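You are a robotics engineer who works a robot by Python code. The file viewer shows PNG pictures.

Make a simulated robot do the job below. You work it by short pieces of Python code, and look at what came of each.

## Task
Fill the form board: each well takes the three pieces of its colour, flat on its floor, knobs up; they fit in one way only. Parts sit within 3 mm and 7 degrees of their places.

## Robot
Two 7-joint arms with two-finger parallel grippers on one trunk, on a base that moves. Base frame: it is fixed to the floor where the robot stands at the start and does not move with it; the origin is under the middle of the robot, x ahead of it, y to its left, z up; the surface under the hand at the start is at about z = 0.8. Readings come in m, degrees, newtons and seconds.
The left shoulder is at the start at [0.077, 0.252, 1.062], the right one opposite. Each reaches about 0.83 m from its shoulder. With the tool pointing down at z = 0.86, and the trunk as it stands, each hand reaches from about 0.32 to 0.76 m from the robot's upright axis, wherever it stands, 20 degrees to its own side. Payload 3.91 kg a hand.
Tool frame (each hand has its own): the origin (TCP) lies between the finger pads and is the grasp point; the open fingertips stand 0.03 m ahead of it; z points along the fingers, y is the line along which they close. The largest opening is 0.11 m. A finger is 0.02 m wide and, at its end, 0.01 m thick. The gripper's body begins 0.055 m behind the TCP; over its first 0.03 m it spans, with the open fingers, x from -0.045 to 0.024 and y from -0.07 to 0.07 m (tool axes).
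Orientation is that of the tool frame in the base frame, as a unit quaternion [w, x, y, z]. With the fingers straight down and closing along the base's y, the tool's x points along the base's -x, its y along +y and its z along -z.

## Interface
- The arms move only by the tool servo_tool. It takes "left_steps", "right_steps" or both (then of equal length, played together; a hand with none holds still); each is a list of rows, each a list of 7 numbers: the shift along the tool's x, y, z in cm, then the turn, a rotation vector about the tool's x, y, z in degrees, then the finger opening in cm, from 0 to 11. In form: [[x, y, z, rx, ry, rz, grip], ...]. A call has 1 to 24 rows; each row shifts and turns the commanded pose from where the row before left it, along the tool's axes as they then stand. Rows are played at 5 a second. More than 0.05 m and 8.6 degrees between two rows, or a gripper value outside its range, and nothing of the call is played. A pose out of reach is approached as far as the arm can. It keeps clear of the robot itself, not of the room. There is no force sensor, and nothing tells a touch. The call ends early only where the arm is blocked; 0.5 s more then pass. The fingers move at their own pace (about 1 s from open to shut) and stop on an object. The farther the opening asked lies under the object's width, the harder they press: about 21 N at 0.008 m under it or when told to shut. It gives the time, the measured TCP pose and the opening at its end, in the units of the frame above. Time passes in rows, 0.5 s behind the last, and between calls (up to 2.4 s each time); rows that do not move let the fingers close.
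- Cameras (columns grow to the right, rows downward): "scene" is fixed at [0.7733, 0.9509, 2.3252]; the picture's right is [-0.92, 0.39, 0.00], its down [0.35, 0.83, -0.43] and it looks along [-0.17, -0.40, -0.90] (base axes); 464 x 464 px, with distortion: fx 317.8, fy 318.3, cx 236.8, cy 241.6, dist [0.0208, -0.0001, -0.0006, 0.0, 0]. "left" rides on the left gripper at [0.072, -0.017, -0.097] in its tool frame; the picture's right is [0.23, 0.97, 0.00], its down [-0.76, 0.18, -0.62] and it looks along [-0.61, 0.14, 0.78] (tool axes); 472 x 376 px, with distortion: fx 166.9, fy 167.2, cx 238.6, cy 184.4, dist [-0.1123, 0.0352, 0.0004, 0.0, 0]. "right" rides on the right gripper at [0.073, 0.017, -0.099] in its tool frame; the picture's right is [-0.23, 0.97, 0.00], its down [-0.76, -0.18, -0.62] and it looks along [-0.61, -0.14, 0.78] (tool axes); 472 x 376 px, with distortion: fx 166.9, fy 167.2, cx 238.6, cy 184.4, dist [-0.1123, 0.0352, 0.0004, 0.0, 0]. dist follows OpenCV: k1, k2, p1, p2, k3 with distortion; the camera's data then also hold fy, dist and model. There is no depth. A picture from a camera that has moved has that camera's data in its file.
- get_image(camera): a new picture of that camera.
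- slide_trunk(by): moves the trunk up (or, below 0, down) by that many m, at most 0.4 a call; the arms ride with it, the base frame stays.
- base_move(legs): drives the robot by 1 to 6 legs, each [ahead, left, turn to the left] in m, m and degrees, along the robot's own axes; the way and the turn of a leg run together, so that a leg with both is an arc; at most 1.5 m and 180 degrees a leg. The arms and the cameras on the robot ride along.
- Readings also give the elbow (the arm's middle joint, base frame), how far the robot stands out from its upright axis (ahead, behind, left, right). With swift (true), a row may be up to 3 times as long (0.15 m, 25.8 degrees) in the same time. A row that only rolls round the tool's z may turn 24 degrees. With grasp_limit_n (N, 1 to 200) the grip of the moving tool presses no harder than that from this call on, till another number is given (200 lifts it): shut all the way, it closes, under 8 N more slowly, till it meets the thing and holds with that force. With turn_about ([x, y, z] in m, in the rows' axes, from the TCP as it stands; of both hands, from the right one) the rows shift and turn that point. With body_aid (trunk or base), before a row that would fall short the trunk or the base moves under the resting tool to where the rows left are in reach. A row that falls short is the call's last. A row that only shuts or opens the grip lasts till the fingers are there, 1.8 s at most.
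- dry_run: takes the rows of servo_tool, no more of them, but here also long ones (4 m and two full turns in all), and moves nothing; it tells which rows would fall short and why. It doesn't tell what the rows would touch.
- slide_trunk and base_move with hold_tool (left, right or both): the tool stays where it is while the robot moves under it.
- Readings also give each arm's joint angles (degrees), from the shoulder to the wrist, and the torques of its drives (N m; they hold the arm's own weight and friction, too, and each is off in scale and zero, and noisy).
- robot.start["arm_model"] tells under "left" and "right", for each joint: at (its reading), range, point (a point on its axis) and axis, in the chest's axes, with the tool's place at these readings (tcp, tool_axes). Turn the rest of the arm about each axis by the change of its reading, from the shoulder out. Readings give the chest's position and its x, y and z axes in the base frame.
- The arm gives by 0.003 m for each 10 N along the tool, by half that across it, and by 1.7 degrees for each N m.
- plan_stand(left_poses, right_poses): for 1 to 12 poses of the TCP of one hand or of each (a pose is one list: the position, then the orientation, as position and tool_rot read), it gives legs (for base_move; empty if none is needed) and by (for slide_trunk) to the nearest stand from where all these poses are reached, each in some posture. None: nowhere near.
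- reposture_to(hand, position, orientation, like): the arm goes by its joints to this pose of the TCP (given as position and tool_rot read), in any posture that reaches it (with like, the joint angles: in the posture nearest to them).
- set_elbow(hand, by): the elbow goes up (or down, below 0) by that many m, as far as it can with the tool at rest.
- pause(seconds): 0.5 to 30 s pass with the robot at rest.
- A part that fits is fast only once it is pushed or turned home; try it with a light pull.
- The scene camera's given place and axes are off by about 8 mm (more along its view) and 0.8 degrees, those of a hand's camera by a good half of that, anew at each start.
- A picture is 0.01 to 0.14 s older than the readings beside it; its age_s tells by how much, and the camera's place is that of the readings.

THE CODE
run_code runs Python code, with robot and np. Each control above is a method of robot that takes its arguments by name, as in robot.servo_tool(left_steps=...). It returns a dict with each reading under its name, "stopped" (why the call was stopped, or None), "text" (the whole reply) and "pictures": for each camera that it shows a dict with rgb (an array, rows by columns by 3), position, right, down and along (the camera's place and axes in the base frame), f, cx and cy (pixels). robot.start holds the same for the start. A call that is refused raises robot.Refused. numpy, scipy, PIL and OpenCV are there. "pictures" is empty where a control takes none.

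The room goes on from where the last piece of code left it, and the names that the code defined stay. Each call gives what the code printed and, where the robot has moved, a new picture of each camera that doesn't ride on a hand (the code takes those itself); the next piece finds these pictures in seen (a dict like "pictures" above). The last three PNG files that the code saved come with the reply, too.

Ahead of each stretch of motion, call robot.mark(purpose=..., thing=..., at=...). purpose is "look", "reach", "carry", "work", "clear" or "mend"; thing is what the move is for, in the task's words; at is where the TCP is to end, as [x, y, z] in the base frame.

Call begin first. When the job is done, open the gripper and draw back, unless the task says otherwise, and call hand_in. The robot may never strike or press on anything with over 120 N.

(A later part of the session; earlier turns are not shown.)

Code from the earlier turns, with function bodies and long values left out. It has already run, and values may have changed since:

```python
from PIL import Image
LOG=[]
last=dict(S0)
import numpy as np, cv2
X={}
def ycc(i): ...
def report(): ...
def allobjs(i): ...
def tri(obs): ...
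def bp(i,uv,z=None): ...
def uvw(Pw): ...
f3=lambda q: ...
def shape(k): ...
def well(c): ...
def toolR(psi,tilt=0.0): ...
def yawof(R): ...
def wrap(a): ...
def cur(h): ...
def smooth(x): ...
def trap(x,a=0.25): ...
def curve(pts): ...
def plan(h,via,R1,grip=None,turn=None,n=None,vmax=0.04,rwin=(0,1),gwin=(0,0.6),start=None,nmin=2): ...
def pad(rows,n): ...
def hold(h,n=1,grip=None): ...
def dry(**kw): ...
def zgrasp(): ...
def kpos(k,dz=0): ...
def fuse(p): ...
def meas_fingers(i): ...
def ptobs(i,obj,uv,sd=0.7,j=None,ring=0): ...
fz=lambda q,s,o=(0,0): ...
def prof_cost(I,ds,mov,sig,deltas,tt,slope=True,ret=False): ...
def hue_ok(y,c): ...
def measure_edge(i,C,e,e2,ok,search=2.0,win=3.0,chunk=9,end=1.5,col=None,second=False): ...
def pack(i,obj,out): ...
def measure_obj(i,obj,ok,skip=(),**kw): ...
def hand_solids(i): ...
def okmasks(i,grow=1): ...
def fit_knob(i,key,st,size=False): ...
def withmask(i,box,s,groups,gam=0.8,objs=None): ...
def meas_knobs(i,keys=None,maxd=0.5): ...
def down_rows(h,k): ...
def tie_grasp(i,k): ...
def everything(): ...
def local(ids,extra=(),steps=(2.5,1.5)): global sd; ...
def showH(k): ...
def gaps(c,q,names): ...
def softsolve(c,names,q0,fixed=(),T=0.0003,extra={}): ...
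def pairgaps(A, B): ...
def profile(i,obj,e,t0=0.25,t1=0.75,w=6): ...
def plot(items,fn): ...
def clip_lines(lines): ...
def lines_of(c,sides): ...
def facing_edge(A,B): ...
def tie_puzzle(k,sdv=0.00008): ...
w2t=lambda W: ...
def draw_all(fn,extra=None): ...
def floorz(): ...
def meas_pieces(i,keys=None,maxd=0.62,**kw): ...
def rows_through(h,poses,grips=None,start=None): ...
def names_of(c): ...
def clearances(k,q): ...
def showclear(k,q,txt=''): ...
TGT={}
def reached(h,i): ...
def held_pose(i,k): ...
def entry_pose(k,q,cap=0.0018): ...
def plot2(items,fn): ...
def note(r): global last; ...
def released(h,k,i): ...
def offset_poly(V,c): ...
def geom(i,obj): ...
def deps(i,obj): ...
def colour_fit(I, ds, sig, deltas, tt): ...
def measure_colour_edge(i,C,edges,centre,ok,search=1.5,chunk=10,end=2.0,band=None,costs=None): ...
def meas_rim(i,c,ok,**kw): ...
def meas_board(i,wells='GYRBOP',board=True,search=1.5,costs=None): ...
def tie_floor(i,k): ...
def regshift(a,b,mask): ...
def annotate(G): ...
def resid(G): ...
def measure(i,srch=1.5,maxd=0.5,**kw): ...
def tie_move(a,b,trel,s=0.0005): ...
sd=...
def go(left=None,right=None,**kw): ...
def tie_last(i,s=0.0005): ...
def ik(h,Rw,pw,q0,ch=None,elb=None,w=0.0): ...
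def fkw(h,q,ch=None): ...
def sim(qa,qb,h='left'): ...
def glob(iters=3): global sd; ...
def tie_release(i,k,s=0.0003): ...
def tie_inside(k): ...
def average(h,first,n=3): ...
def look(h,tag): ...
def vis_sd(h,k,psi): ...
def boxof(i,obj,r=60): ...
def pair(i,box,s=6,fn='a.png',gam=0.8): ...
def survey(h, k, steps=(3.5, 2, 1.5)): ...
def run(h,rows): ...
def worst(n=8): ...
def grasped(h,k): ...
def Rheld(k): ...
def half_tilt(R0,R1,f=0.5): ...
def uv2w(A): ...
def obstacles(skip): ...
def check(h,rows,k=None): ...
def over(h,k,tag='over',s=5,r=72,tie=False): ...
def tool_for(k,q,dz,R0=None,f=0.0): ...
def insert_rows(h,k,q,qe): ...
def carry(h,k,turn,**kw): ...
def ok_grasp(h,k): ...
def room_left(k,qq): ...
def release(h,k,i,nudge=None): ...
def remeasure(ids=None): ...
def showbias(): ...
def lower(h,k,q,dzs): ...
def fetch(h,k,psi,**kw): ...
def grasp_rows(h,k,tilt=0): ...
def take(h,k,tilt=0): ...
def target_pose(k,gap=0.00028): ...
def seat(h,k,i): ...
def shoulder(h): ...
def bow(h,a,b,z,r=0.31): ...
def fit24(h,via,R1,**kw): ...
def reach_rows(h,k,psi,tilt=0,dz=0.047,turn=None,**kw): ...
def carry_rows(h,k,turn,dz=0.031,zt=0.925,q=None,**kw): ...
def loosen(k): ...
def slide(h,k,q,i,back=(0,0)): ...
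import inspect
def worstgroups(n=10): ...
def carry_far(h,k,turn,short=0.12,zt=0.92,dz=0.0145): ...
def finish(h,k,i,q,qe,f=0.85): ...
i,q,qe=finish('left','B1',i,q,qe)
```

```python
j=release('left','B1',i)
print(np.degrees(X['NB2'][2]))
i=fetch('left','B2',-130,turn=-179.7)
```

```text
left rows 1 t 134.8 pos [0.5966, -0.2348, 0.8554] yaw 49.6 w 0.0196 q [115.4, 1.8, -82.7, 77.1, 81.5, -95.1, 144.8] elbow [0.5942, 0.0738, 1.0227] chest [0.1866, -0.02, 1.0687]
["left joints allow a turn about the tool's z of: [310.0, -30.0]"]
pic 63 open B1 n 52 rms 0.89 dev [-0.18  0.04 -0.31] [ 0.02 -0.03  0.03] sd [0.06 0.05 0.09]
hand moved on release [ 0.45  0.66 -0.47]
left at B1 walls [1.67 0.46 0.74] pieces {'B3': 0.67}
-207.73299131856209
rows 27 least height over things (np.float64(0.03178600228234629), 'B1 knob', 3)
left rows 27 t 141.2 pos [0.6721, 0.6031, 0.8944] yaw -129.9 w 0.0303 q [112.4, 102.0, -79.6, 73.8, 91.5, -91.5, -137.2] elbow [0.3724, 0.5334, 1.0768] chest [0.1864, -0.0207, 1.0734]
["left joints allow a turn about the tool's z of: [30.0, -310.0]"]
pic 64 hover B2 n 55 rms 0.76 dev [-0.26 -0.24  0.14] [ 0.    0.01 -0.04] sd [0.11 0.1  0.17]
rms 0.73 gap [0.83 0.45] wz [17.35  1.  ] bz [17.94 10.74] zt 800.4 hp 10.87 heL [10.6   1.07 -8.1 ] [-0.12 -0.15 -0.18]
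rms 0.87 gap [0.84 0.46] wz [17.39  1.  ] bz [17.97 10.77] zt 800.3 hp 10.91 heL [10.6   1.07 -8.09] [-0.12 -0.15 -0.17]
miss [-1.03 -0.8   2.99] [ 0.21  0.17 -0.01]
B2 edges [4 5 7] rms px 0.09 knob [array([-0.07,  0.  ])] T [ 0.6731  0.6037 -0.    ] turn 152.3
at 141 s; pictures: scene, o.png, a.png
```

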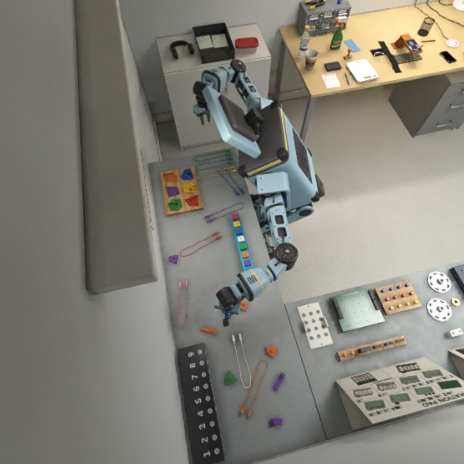

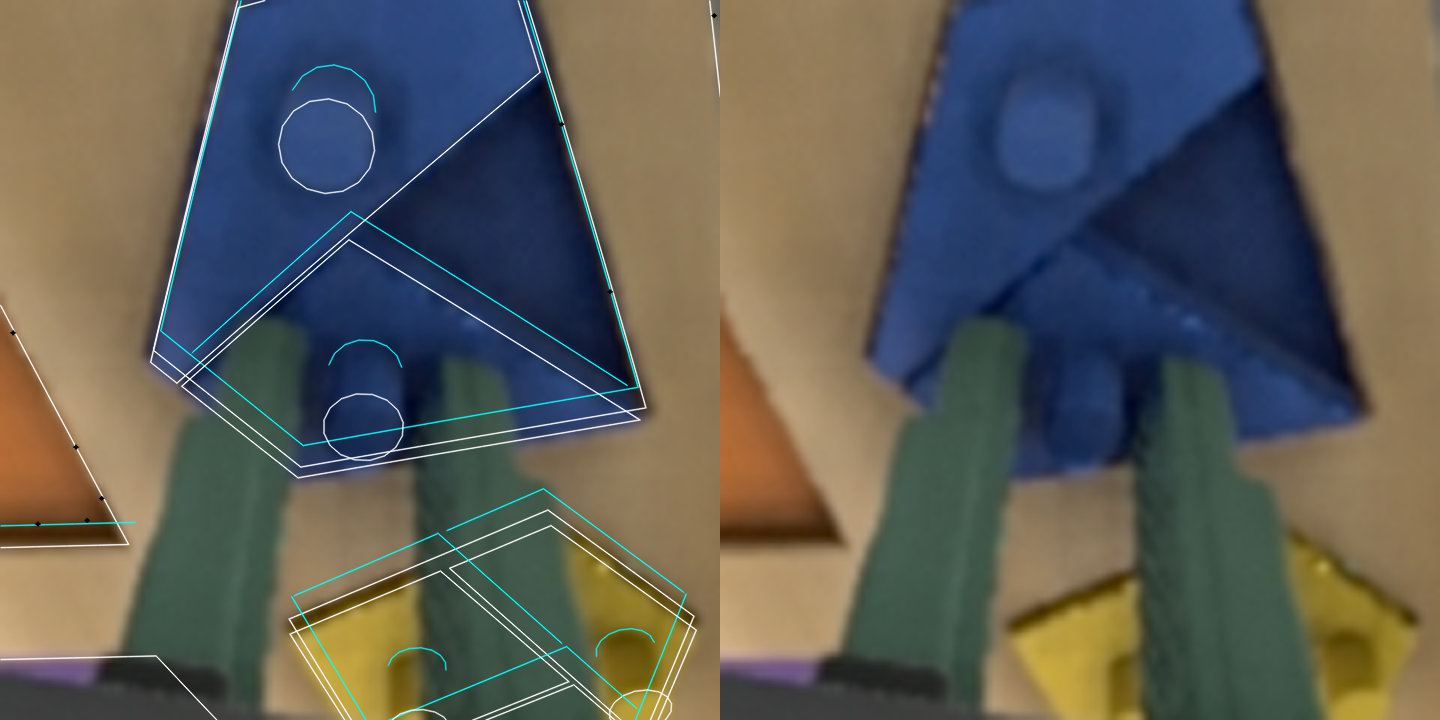

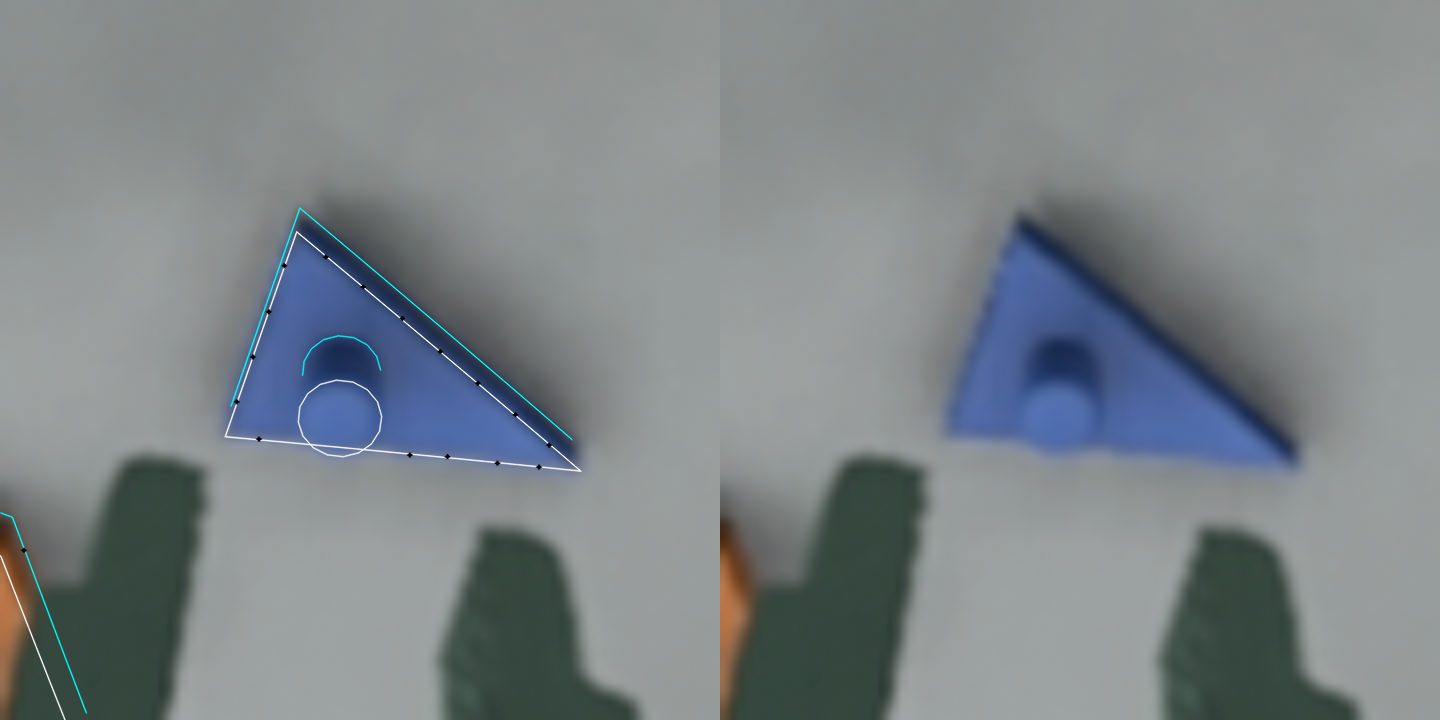

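```python
loosen('B2'); glob()
take('left','B2')
L=carry_rows('left','B2',152.3,dz=0.03); print(len(L))
if len(L)<=24: i,q,qe=carry('left','B2',152.3,dz=0.03)
else: i,q,qe=carry_far('left','B2',152.3,short=0.12,dz=0.017)
```

```text
rms 0.73 gap [0.83 0.45] wz [17.35  1.  ] bz [17.94 10.74] zt 800.4 hp 10.87 heL [10.6   1.07 -8.1 ] [-0.12 -0.15 -0.18]
left correction [  1.2   0.9 -50.2]
left rows 6 t 142.9 pos [0.675, 0.6031, 0.8444] yaw -129.9 w 0.0107 q [109.1, 101.5, -86.2, 73.3, 95.1, -81.9, -137.7] elbow [0.3737, 0.5331, 1.0715] chest [0.1865, -0.0206, 1.0734]
["left joints allow a turn about the tool's z of: [30.0, -310.0]"]
pic 65 grasp B2 n 75 rms 0.77 dev [-0.69 -0.11  0.54] [-0.   -0.01 -0.07] sd [0.06 0.06 0.06]
rms 0.73 gap [0.84 0.45] wz [17.35  1.  ] bz [17.94 10.75] zt 800.4 hp 10.87 heL [10.6   1.08 -8.09] [-0.12 -0.15 -0.17]
miss [ 0.59 -0.25  0.65] [ 0.   -0.19 -0.03]
HB2 [ 0.11 -0.11 44.27] [129.8    0.11  -0.12] sd [0.29 0.3  0.29] [0.3  0.16 0.17]
turned in the grip by -0.18 width 0.0107
to [ 0.5661 -0.248   0.8854] yaw 22.4 uv [ 0.599 -0.153  0.885]
rows 23 least height over things (np.float64(0.01959551839607987), 'B1', 22)
23
to [ 0.5661 -0.248   0.8854] yaw 22.4 uv [ 0.599 -0.153  0.885]
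rows 23 least height over things (np.float64(0.01959551839607987), 'B1', 22)
left rows 23 t 148.0 pos [0.5682, -0.2478, 0.8829] yaw 22.6 w 0.0107 q [119.2, -1.1, -84.1, 77.9, 85.9, -95.2, 121.9] elbow [0.5891, 0.0572, 1.0497] chest [0.1862, -0.0201, 1.0726]
["left joints allow a turn about the tool's z of: [290.0, -50.0]"]
pic 66 over B2 n 34 rms 0.59 dev [ 0.28 -0.07 -0.07] [-0.  0. -0.] sd [0.08 0.09 0.18]
rms 0.73 gap [0.84 0.45] wz [17.35  1.  ] bz [17.94 10.75] zt 800.4 hp 10.87 heL [10.6   1.08 -8.09] [-0.12 -0.15 -0.17]
miss [ 2.14  0.1  -2.36] [0.1  0.25 0.15]
now B2 walls [2.77 0.77] pieces {'B1': -0.84, 'B3': 0.59}
entry B2 walls [0.94 1.4 ] pieces {'B1': 0.93, 'B3': 0.96}
target B2 walls [0.93 1.4 ] pieces {'B1': 0.94, 'B3': 0.97}
dz 27.64 off entry [1.95 0.18] 0.15 tilt [-0.16  0.1 ] [17.15, 0.05, 8.56, 0.55, -0.09, -0.1, 0.07]
at 148 s; pictures: scene, g.png, a.png
```

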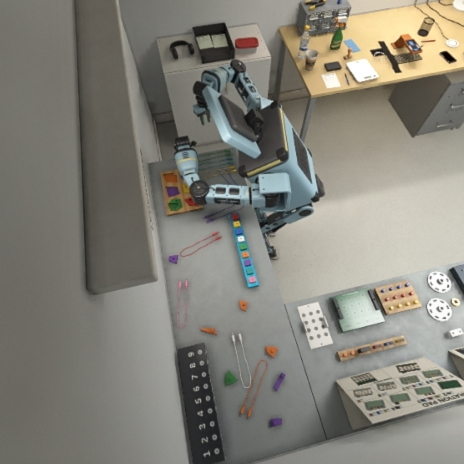

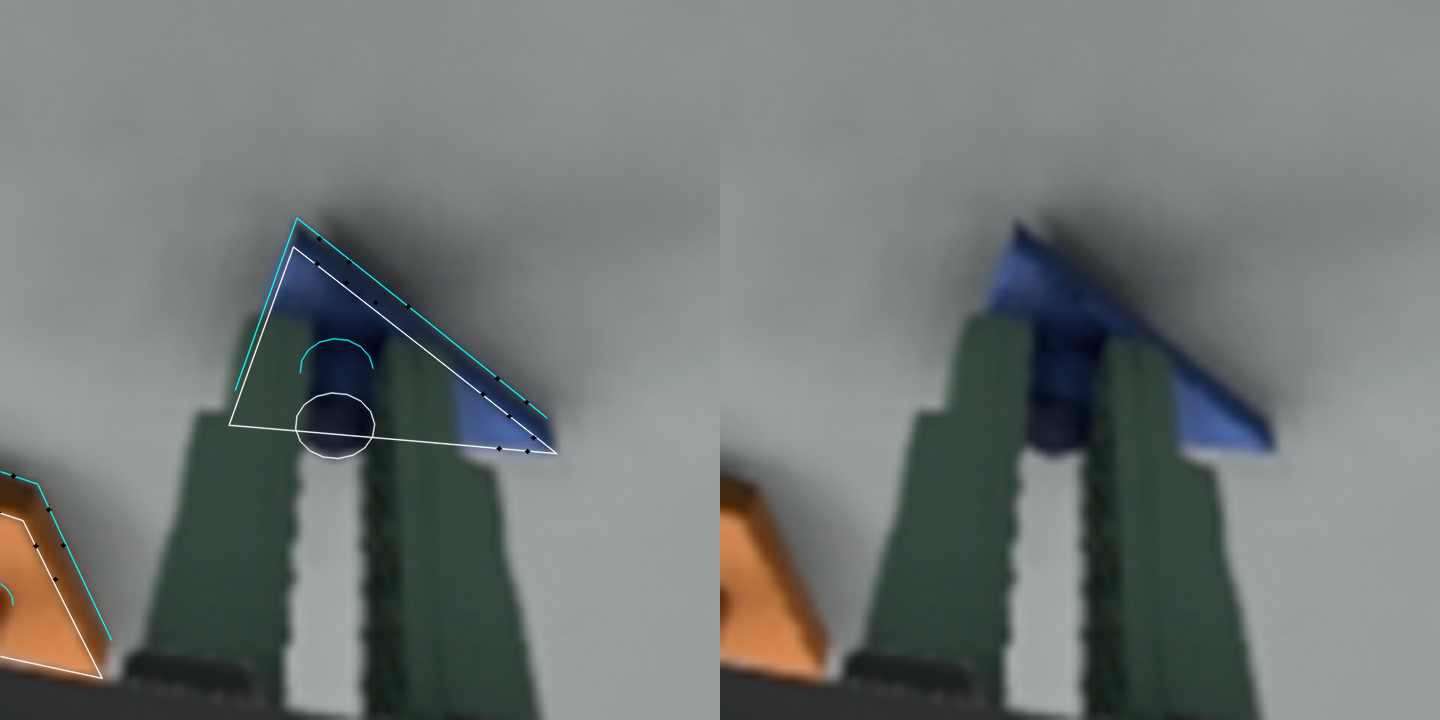

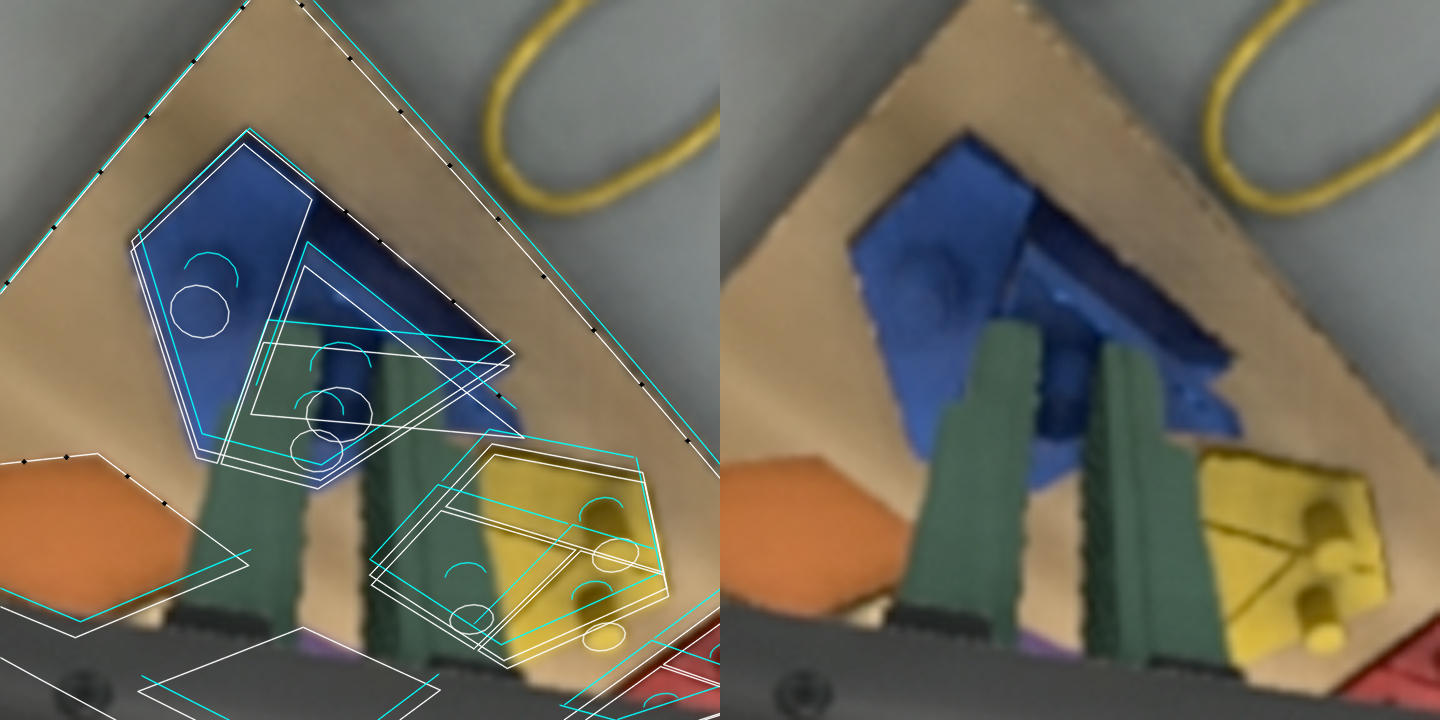

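```python
qq,dz=held_pose(i,'B2'); d=q-qq; d[2]=np.radians(wrap(np.degrees(d[2])))
lower('left','B2',qq+d*[0.75,0.75,0.6],[24,19,15,13.2])
i,q,qe=over('left','B2','low',6,60)
```

```text
correction [-1.47 -0.13] yaw -0.09
left rows 4 t 149.3 pos [0.5674, -0.2473, 0.8687] yaw 22.5 w 0.0107 q [117.8, -1.0, -84.9, 78.2, 84.8, -94.2, 122.1] elbow [0.5905, 0.0603, 1.0386] chest [0.1862, -0.0201, 1.0726]
["left joints allow a turn about the tool's z of: [290.0, -50.0]"]
pic 67 low B2 n 33 rms 0.79 dev [-0.09 -0.46 -0.25] [-0.01  0.    0.02] sd [0.08 0.08 0.17]
rms 0.73 gap [0.84 0.45] wz [17.35  1.  ] bz [17.94 10.75] zt 800.4 hp 10.87 heL [10.6   1.08 -8.09] [-0.12 -0.15 -0.17]
miss [-0.17  0.06 -0.28] [-0.03 -0.04  0.07]
now B2 walls [1.19 1.23] pieces {'B1': 0.6, 'B3': 0.96}
entry B2 walls [0.94 1.4 ] pieces {'B1': 0.93, 'B3': 0.96}
target B2 walls [0.94 1.4 ] pieces {'B1': 0.94, 'B3': 0.97}
dz 12.92 off entry [0.34 0.12] 0.12 tilt [-0.12  0.07] [16.86, -0.67, 8.46, 0.19, -0.14, 0.0, 0.0]
at 149 s; pictures: scene, a.png
```

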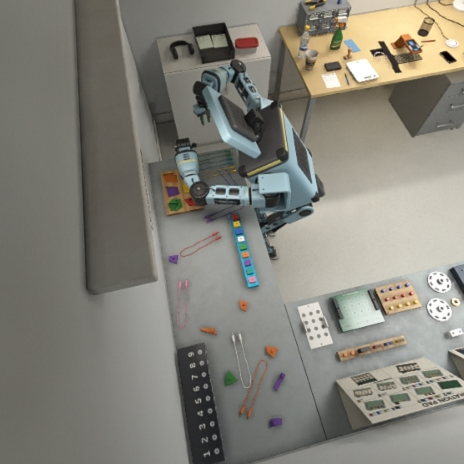

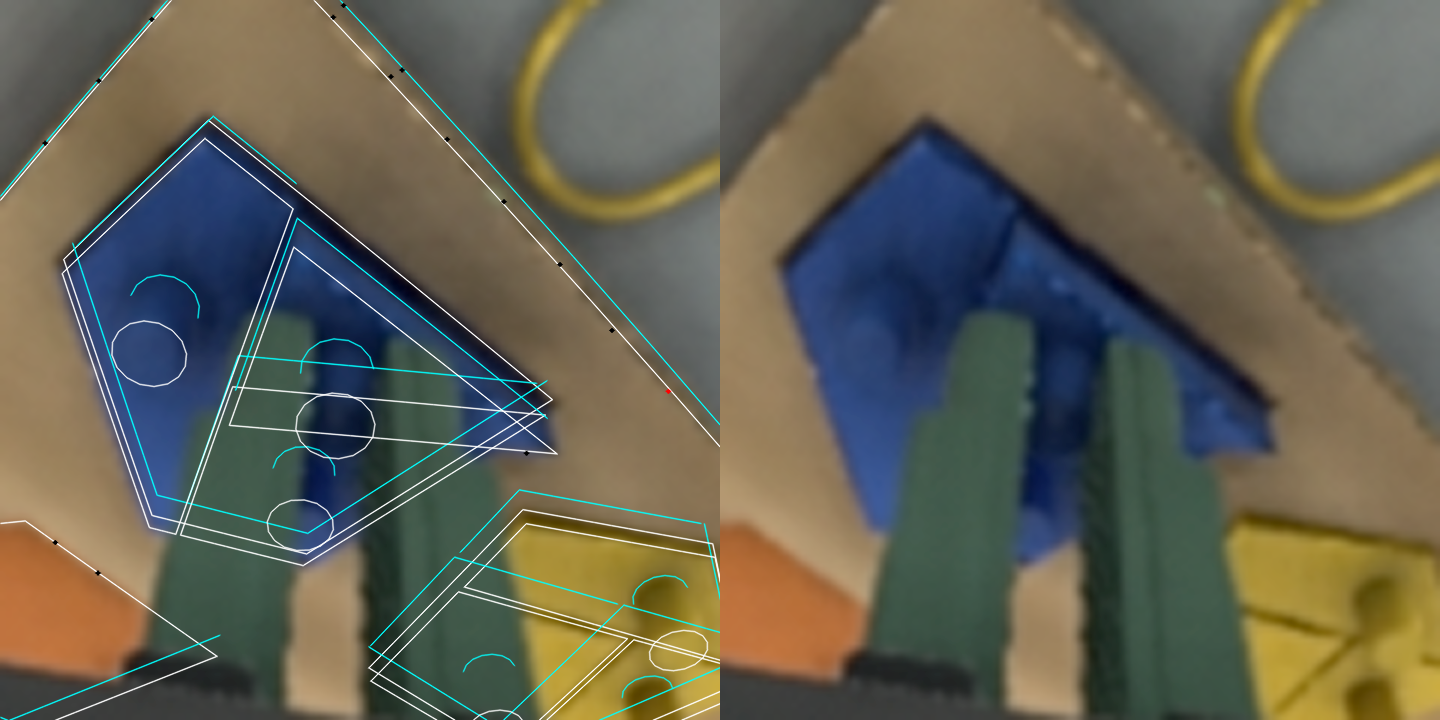

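```python
qq,dz=held_pose(i,'B2')
lower('left','B2',qq+0.4*np.r_[(q-qq)[:2],0],[11.2,9.2,7.2])
i,q,qe=over('left','B2','low',6,60)
```

```text
correction [-0.14 -0.05] yaw -0.00
left rows 3 t 150.1 pos [0.5671, -0.2466, 0.8638] yaw 22.5 w 0.0107 q [117.3, -0.8, -85.2, 78.4, 84.3, -93.8, 122.0] elbow [0.5864, 0.0593, 1.0364] chest [0.1862, -0.0201, 1.0726]
["left joints allow a turn about the tool's z of: [290.0, -50.0]"]
pic 68 low B2 n 31 rms 0.76 dev [ 0.02 -0.13 -0.91] [-0.    0.   -0.01] sd [0.07 0.07 0.15]
rms 0.73 gap [0.85 0.45] wz [17.35  1.  ] bz [17.93 10.74] zt 800.4 hp 10.87 heL [10.6   1.08 -8.09] [-0.12 -0.15 -0.17]
miss [ 0.49  0.96 -0.35] [-0.05 -0.03 -0.03]
now B2 walls [1.5  0.29] pieces {'B1': -0.15, 'B3': 1.71}
entry B2 walls [0.94 1.4 ] pieces {'B1': 0.93, 'B3': 0.96}
target B2 walls [0.93 1.4 ] pieces {'B1': 0.93, 'B3': 0.97}
dz 6.84 off entry [0.71 0.99] 0.09 tilt [-0.09  0.02] [16.79, -0.21, 8.49, 0.61, -0.14, -0.04, 0.03]
at 150 s; pictures: scene, a.png
```

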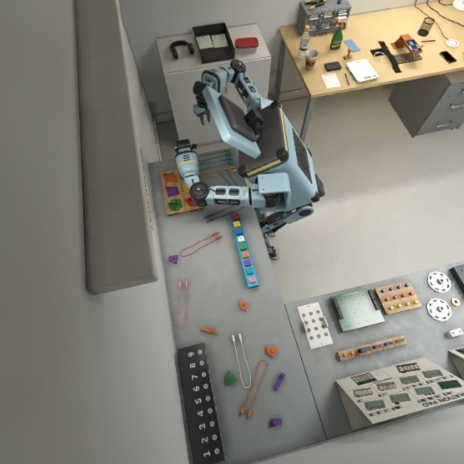

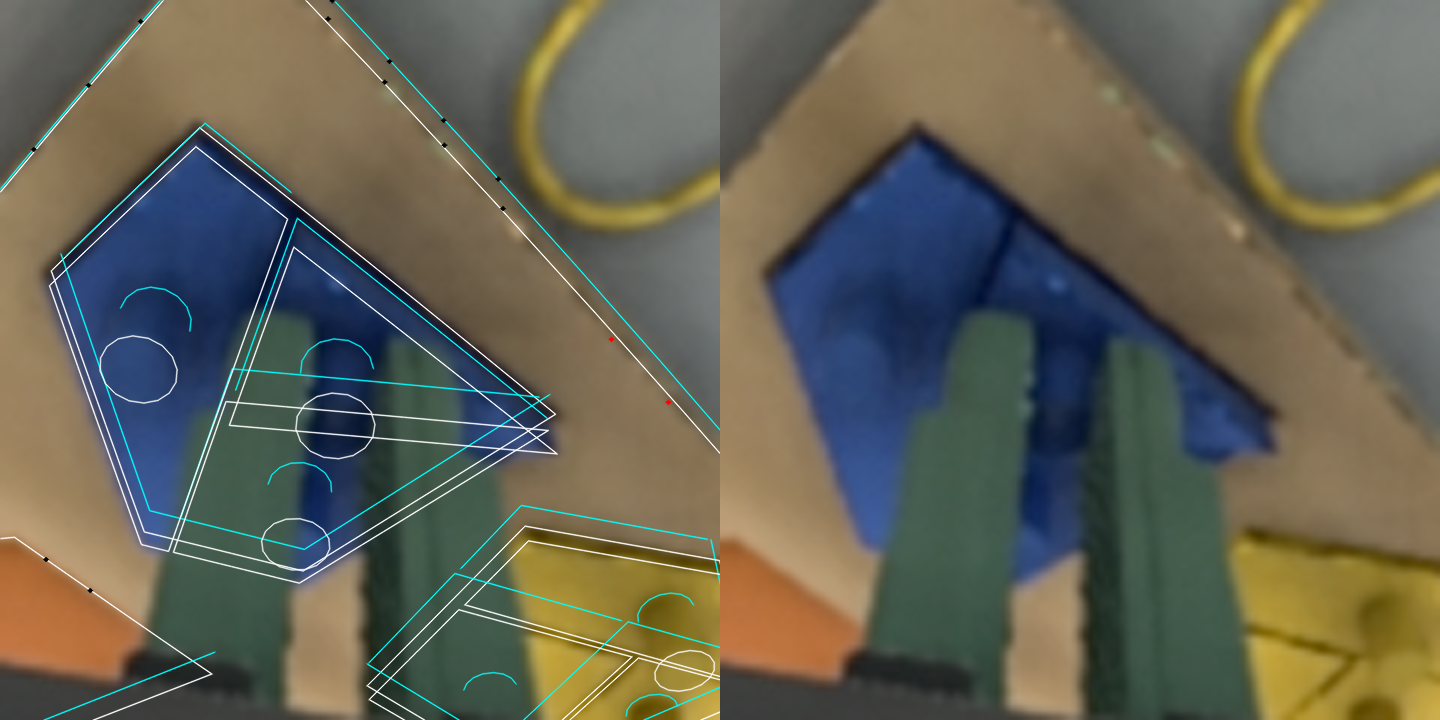

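```python
qq,dz=held_pose(i,'B2')
lower('left','B2',qq+0.6*np.r_[(q-qq)[:2],0],[5.3,2.6,0.4])
i,q,qe=over('left','B2','in',6,60)
```

```text
correction [-0.43 -0.59] yaw 0.00
left rows 3 t 151.0 pos [0.5677, -0.2493, 0.8562] yaw 22.5 w 0.0107 q [116.6, -1.0, -85.5, 78.1, 83.7, -93.3, 122.0] elbow [0.5901, 0.0586, 1.0348] chest [0.1862, -0.02, 1.0726]
["left joints allow a turn about the tool's z of: [290.0, -50.0]"]
pic 69 in B2 n 32 rms 0.80 dev [-0.07  0.5  -0.46] [-0.   -0.01 -0.  ] sd [0.07 0.08 0.15]
rms 0.73 gap [0.85 0.45] wz [17.34  1.  ] bz [17.92 10.73] zt 800.4 hp 10.87 heL [10.6   1.08 -8.09] [-0.12 -0.15 -0.17]
miss [-0.   -0.26 -0.32] [0.03 0.06 0.04]
now B2 walls [1.07 1.21] pieces {'B1': 0.65, 'B3': 1.03}
entry B2 walls [0.94 1.4 ] pieces {'B1': 0.93, 'B3': 0.96}
target B2 walls [0.93 1.4 ] pieces {'B1': 0.93, 'B3': 0.97}
dz 0.09 off entry [0.24 0.18] 0.13 tilt [-0.14  0.05] [17.12, -0.98, 8.13, 0.77, -0.05, -0.01, 0.08]
at 151 s; pictures: scene, a.png
```

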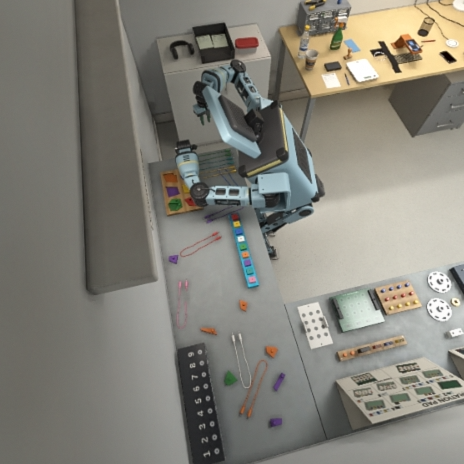

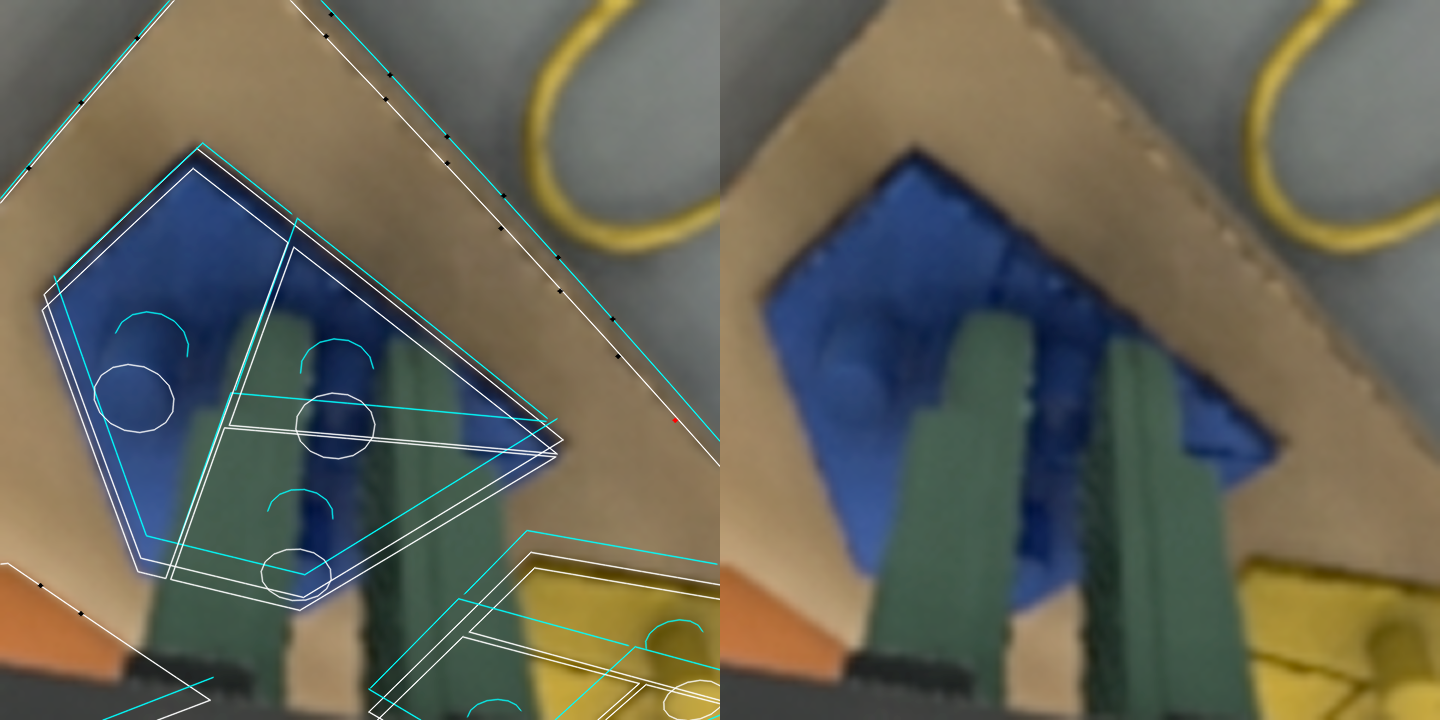

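```python
j=release('left','B2',i)
print({k:v for k,v in last.items() if k not in('pictures','text')})
print(last['text'])
im=robot.get_image(camera='scene')['pictures']['scene']['rgb']
Image.fromarray(im).resize((1392,1392),Image.LANCZOS).save('s.png')
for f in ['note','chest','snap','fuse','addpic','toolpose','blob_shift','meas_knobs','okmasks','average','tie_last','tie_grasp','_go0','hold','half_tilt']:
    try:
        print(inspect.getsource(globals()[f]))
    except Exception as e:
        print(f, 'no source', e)
print([(i,LOG[i]['hand'],LOG[i]['tag']) for i in range(len(LOG)) if LOG[i]['hand']!='left'], X['he_right'], sd.get('he_right'), X['bias'])
```

```text
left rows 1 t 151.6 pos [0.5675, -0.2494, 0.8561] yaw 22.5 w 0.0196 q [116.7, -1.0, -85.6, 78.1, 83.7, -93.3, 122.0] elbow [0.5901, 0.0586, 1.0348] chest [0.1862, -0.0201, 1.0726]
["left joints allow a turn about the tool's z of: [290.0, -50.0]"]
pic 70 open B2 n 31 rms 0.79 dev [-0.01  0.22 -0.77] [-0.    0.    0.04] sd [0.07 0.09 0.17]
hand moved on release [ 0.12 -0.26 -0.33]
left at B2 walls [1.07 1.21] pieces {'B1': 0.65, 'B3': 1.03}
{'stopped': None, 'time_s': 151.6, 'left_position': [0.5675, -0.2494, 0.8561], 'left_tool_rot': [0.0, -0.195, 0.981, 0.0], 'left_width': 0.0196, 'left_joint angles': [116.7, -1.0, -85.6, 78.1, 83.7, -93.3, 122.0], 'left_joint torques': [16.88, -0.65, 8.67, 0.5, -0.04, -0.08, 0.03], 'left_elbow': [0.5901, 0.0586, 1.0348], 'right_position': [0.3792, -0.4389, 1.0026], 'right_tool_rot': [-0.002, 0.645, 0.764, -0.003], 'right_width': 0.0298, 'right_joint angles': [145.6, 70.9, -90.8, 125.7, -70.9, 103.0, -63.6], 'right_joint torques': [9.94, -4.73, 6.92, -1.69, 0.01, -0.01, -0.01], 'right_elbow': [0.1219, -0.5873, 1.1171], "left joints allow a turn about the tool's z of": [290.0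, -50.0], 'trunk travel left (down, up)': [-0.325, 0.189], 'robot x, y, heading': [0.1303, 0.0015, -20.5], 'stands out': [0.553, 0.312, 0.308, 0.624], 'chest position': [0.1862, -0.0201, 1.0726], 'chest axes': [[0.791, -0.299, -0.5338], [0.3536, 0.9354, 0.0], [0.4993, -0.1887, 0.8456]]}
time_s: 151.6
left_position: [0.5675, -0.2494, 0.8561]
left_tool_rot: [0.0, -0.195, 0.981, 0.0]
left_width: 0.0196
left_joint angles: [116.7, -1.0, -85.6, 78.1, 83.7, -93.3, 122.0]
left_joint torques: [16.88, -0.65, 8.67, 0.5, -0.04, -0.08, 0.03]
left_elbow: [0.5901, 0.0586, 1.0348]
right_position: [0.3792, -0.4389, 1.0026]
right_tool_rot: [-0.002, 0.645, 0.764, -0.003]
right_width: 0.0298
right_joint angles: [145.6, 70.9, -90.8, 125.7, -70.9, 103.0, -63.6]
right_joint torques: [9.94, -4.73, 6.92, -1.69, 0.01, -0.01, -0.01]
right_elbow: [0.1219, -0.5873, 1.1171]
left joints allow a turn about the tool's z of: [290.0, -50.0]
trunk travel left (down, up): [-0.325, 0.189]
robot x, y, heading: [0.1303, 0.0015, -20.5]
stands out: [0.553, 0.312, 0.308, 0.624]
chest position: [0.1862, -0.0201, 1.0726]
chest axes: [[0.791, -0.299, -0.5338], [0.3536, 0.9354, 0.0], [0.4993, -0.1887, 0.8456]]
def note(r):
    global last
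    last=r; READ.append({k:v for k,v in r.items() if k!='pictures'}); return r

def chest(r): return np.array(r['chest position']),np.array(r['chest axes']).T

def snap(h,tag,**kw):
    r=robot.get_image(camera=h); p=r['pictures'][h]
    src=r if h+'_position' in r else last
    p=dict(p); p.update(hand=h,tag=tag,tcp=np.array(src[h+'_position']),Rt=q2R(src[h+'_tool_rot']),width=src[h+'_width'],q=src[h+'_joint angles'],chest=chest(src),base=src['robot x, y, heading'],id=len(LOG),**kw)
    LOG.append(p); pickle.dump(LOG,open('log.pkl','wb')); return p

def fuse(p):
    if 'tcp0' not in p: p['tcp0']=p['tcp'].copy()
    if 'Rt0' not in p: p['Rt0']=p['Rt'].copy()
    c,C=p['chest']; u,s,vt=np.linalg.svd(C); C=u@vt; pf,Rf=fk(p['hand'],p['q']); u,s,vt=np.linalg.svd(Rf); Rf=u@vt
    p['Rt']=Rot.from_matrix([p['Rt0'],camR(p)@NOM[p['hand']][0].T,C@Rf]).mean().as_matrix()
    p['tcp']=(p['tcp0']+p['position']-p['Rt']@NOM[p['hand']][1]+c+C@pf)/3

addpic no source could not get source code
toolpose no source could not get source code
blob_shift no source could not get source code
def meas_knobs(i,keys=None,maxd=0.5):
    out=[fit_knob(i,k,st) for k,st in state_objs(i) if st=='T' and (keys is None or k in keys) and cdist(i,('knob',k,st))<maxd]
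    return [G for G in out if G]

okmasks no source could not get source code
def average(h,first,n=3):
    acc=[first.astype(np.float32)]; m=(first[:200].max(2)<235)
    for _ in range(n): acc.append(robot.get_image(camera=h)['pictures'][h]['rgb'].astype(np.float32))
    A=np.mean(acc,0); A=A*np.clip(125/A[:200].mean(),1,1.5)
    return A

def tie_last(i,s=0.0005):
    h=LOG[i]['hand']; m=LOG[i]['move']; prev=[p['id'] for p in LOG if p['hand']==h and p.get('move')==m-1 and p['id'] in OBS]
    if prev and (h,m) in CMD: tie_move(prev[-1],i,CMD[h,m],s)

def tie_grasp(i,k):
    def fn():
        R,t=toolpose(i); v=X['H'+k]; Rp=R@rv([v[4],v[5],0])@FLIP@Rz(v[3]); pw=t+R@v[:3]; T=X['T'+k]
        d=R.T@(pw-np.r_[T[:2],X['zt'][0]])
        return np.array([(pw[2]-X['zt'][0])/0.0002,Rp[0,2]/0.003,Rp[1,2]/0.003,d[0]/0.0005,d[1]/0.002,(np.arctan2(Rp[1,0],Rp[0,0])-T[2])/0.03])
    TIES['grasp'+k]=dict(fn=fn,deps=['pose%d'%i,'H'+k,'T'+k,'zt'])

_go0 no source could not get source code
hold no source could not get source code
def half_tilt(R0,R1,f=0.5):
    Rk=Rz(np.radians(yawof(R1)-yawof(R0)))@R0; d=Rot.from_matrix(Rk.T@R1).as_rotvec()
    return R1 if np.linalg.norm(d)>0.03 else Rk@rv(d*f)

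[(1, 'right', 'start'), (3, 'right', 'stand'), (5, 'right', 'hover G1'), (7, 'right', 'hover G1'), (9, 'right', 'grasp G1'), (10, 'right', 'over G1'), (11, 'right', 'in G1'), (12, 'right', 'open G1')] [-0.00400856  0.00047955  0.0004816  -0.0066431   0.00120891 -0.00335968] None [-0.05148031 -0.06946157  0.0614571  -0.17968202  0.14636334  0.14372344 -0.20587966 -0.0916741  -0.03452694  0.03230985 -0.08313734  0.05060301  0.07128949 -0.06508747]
at 152 s; pictures: scene, o.png, s.png
```

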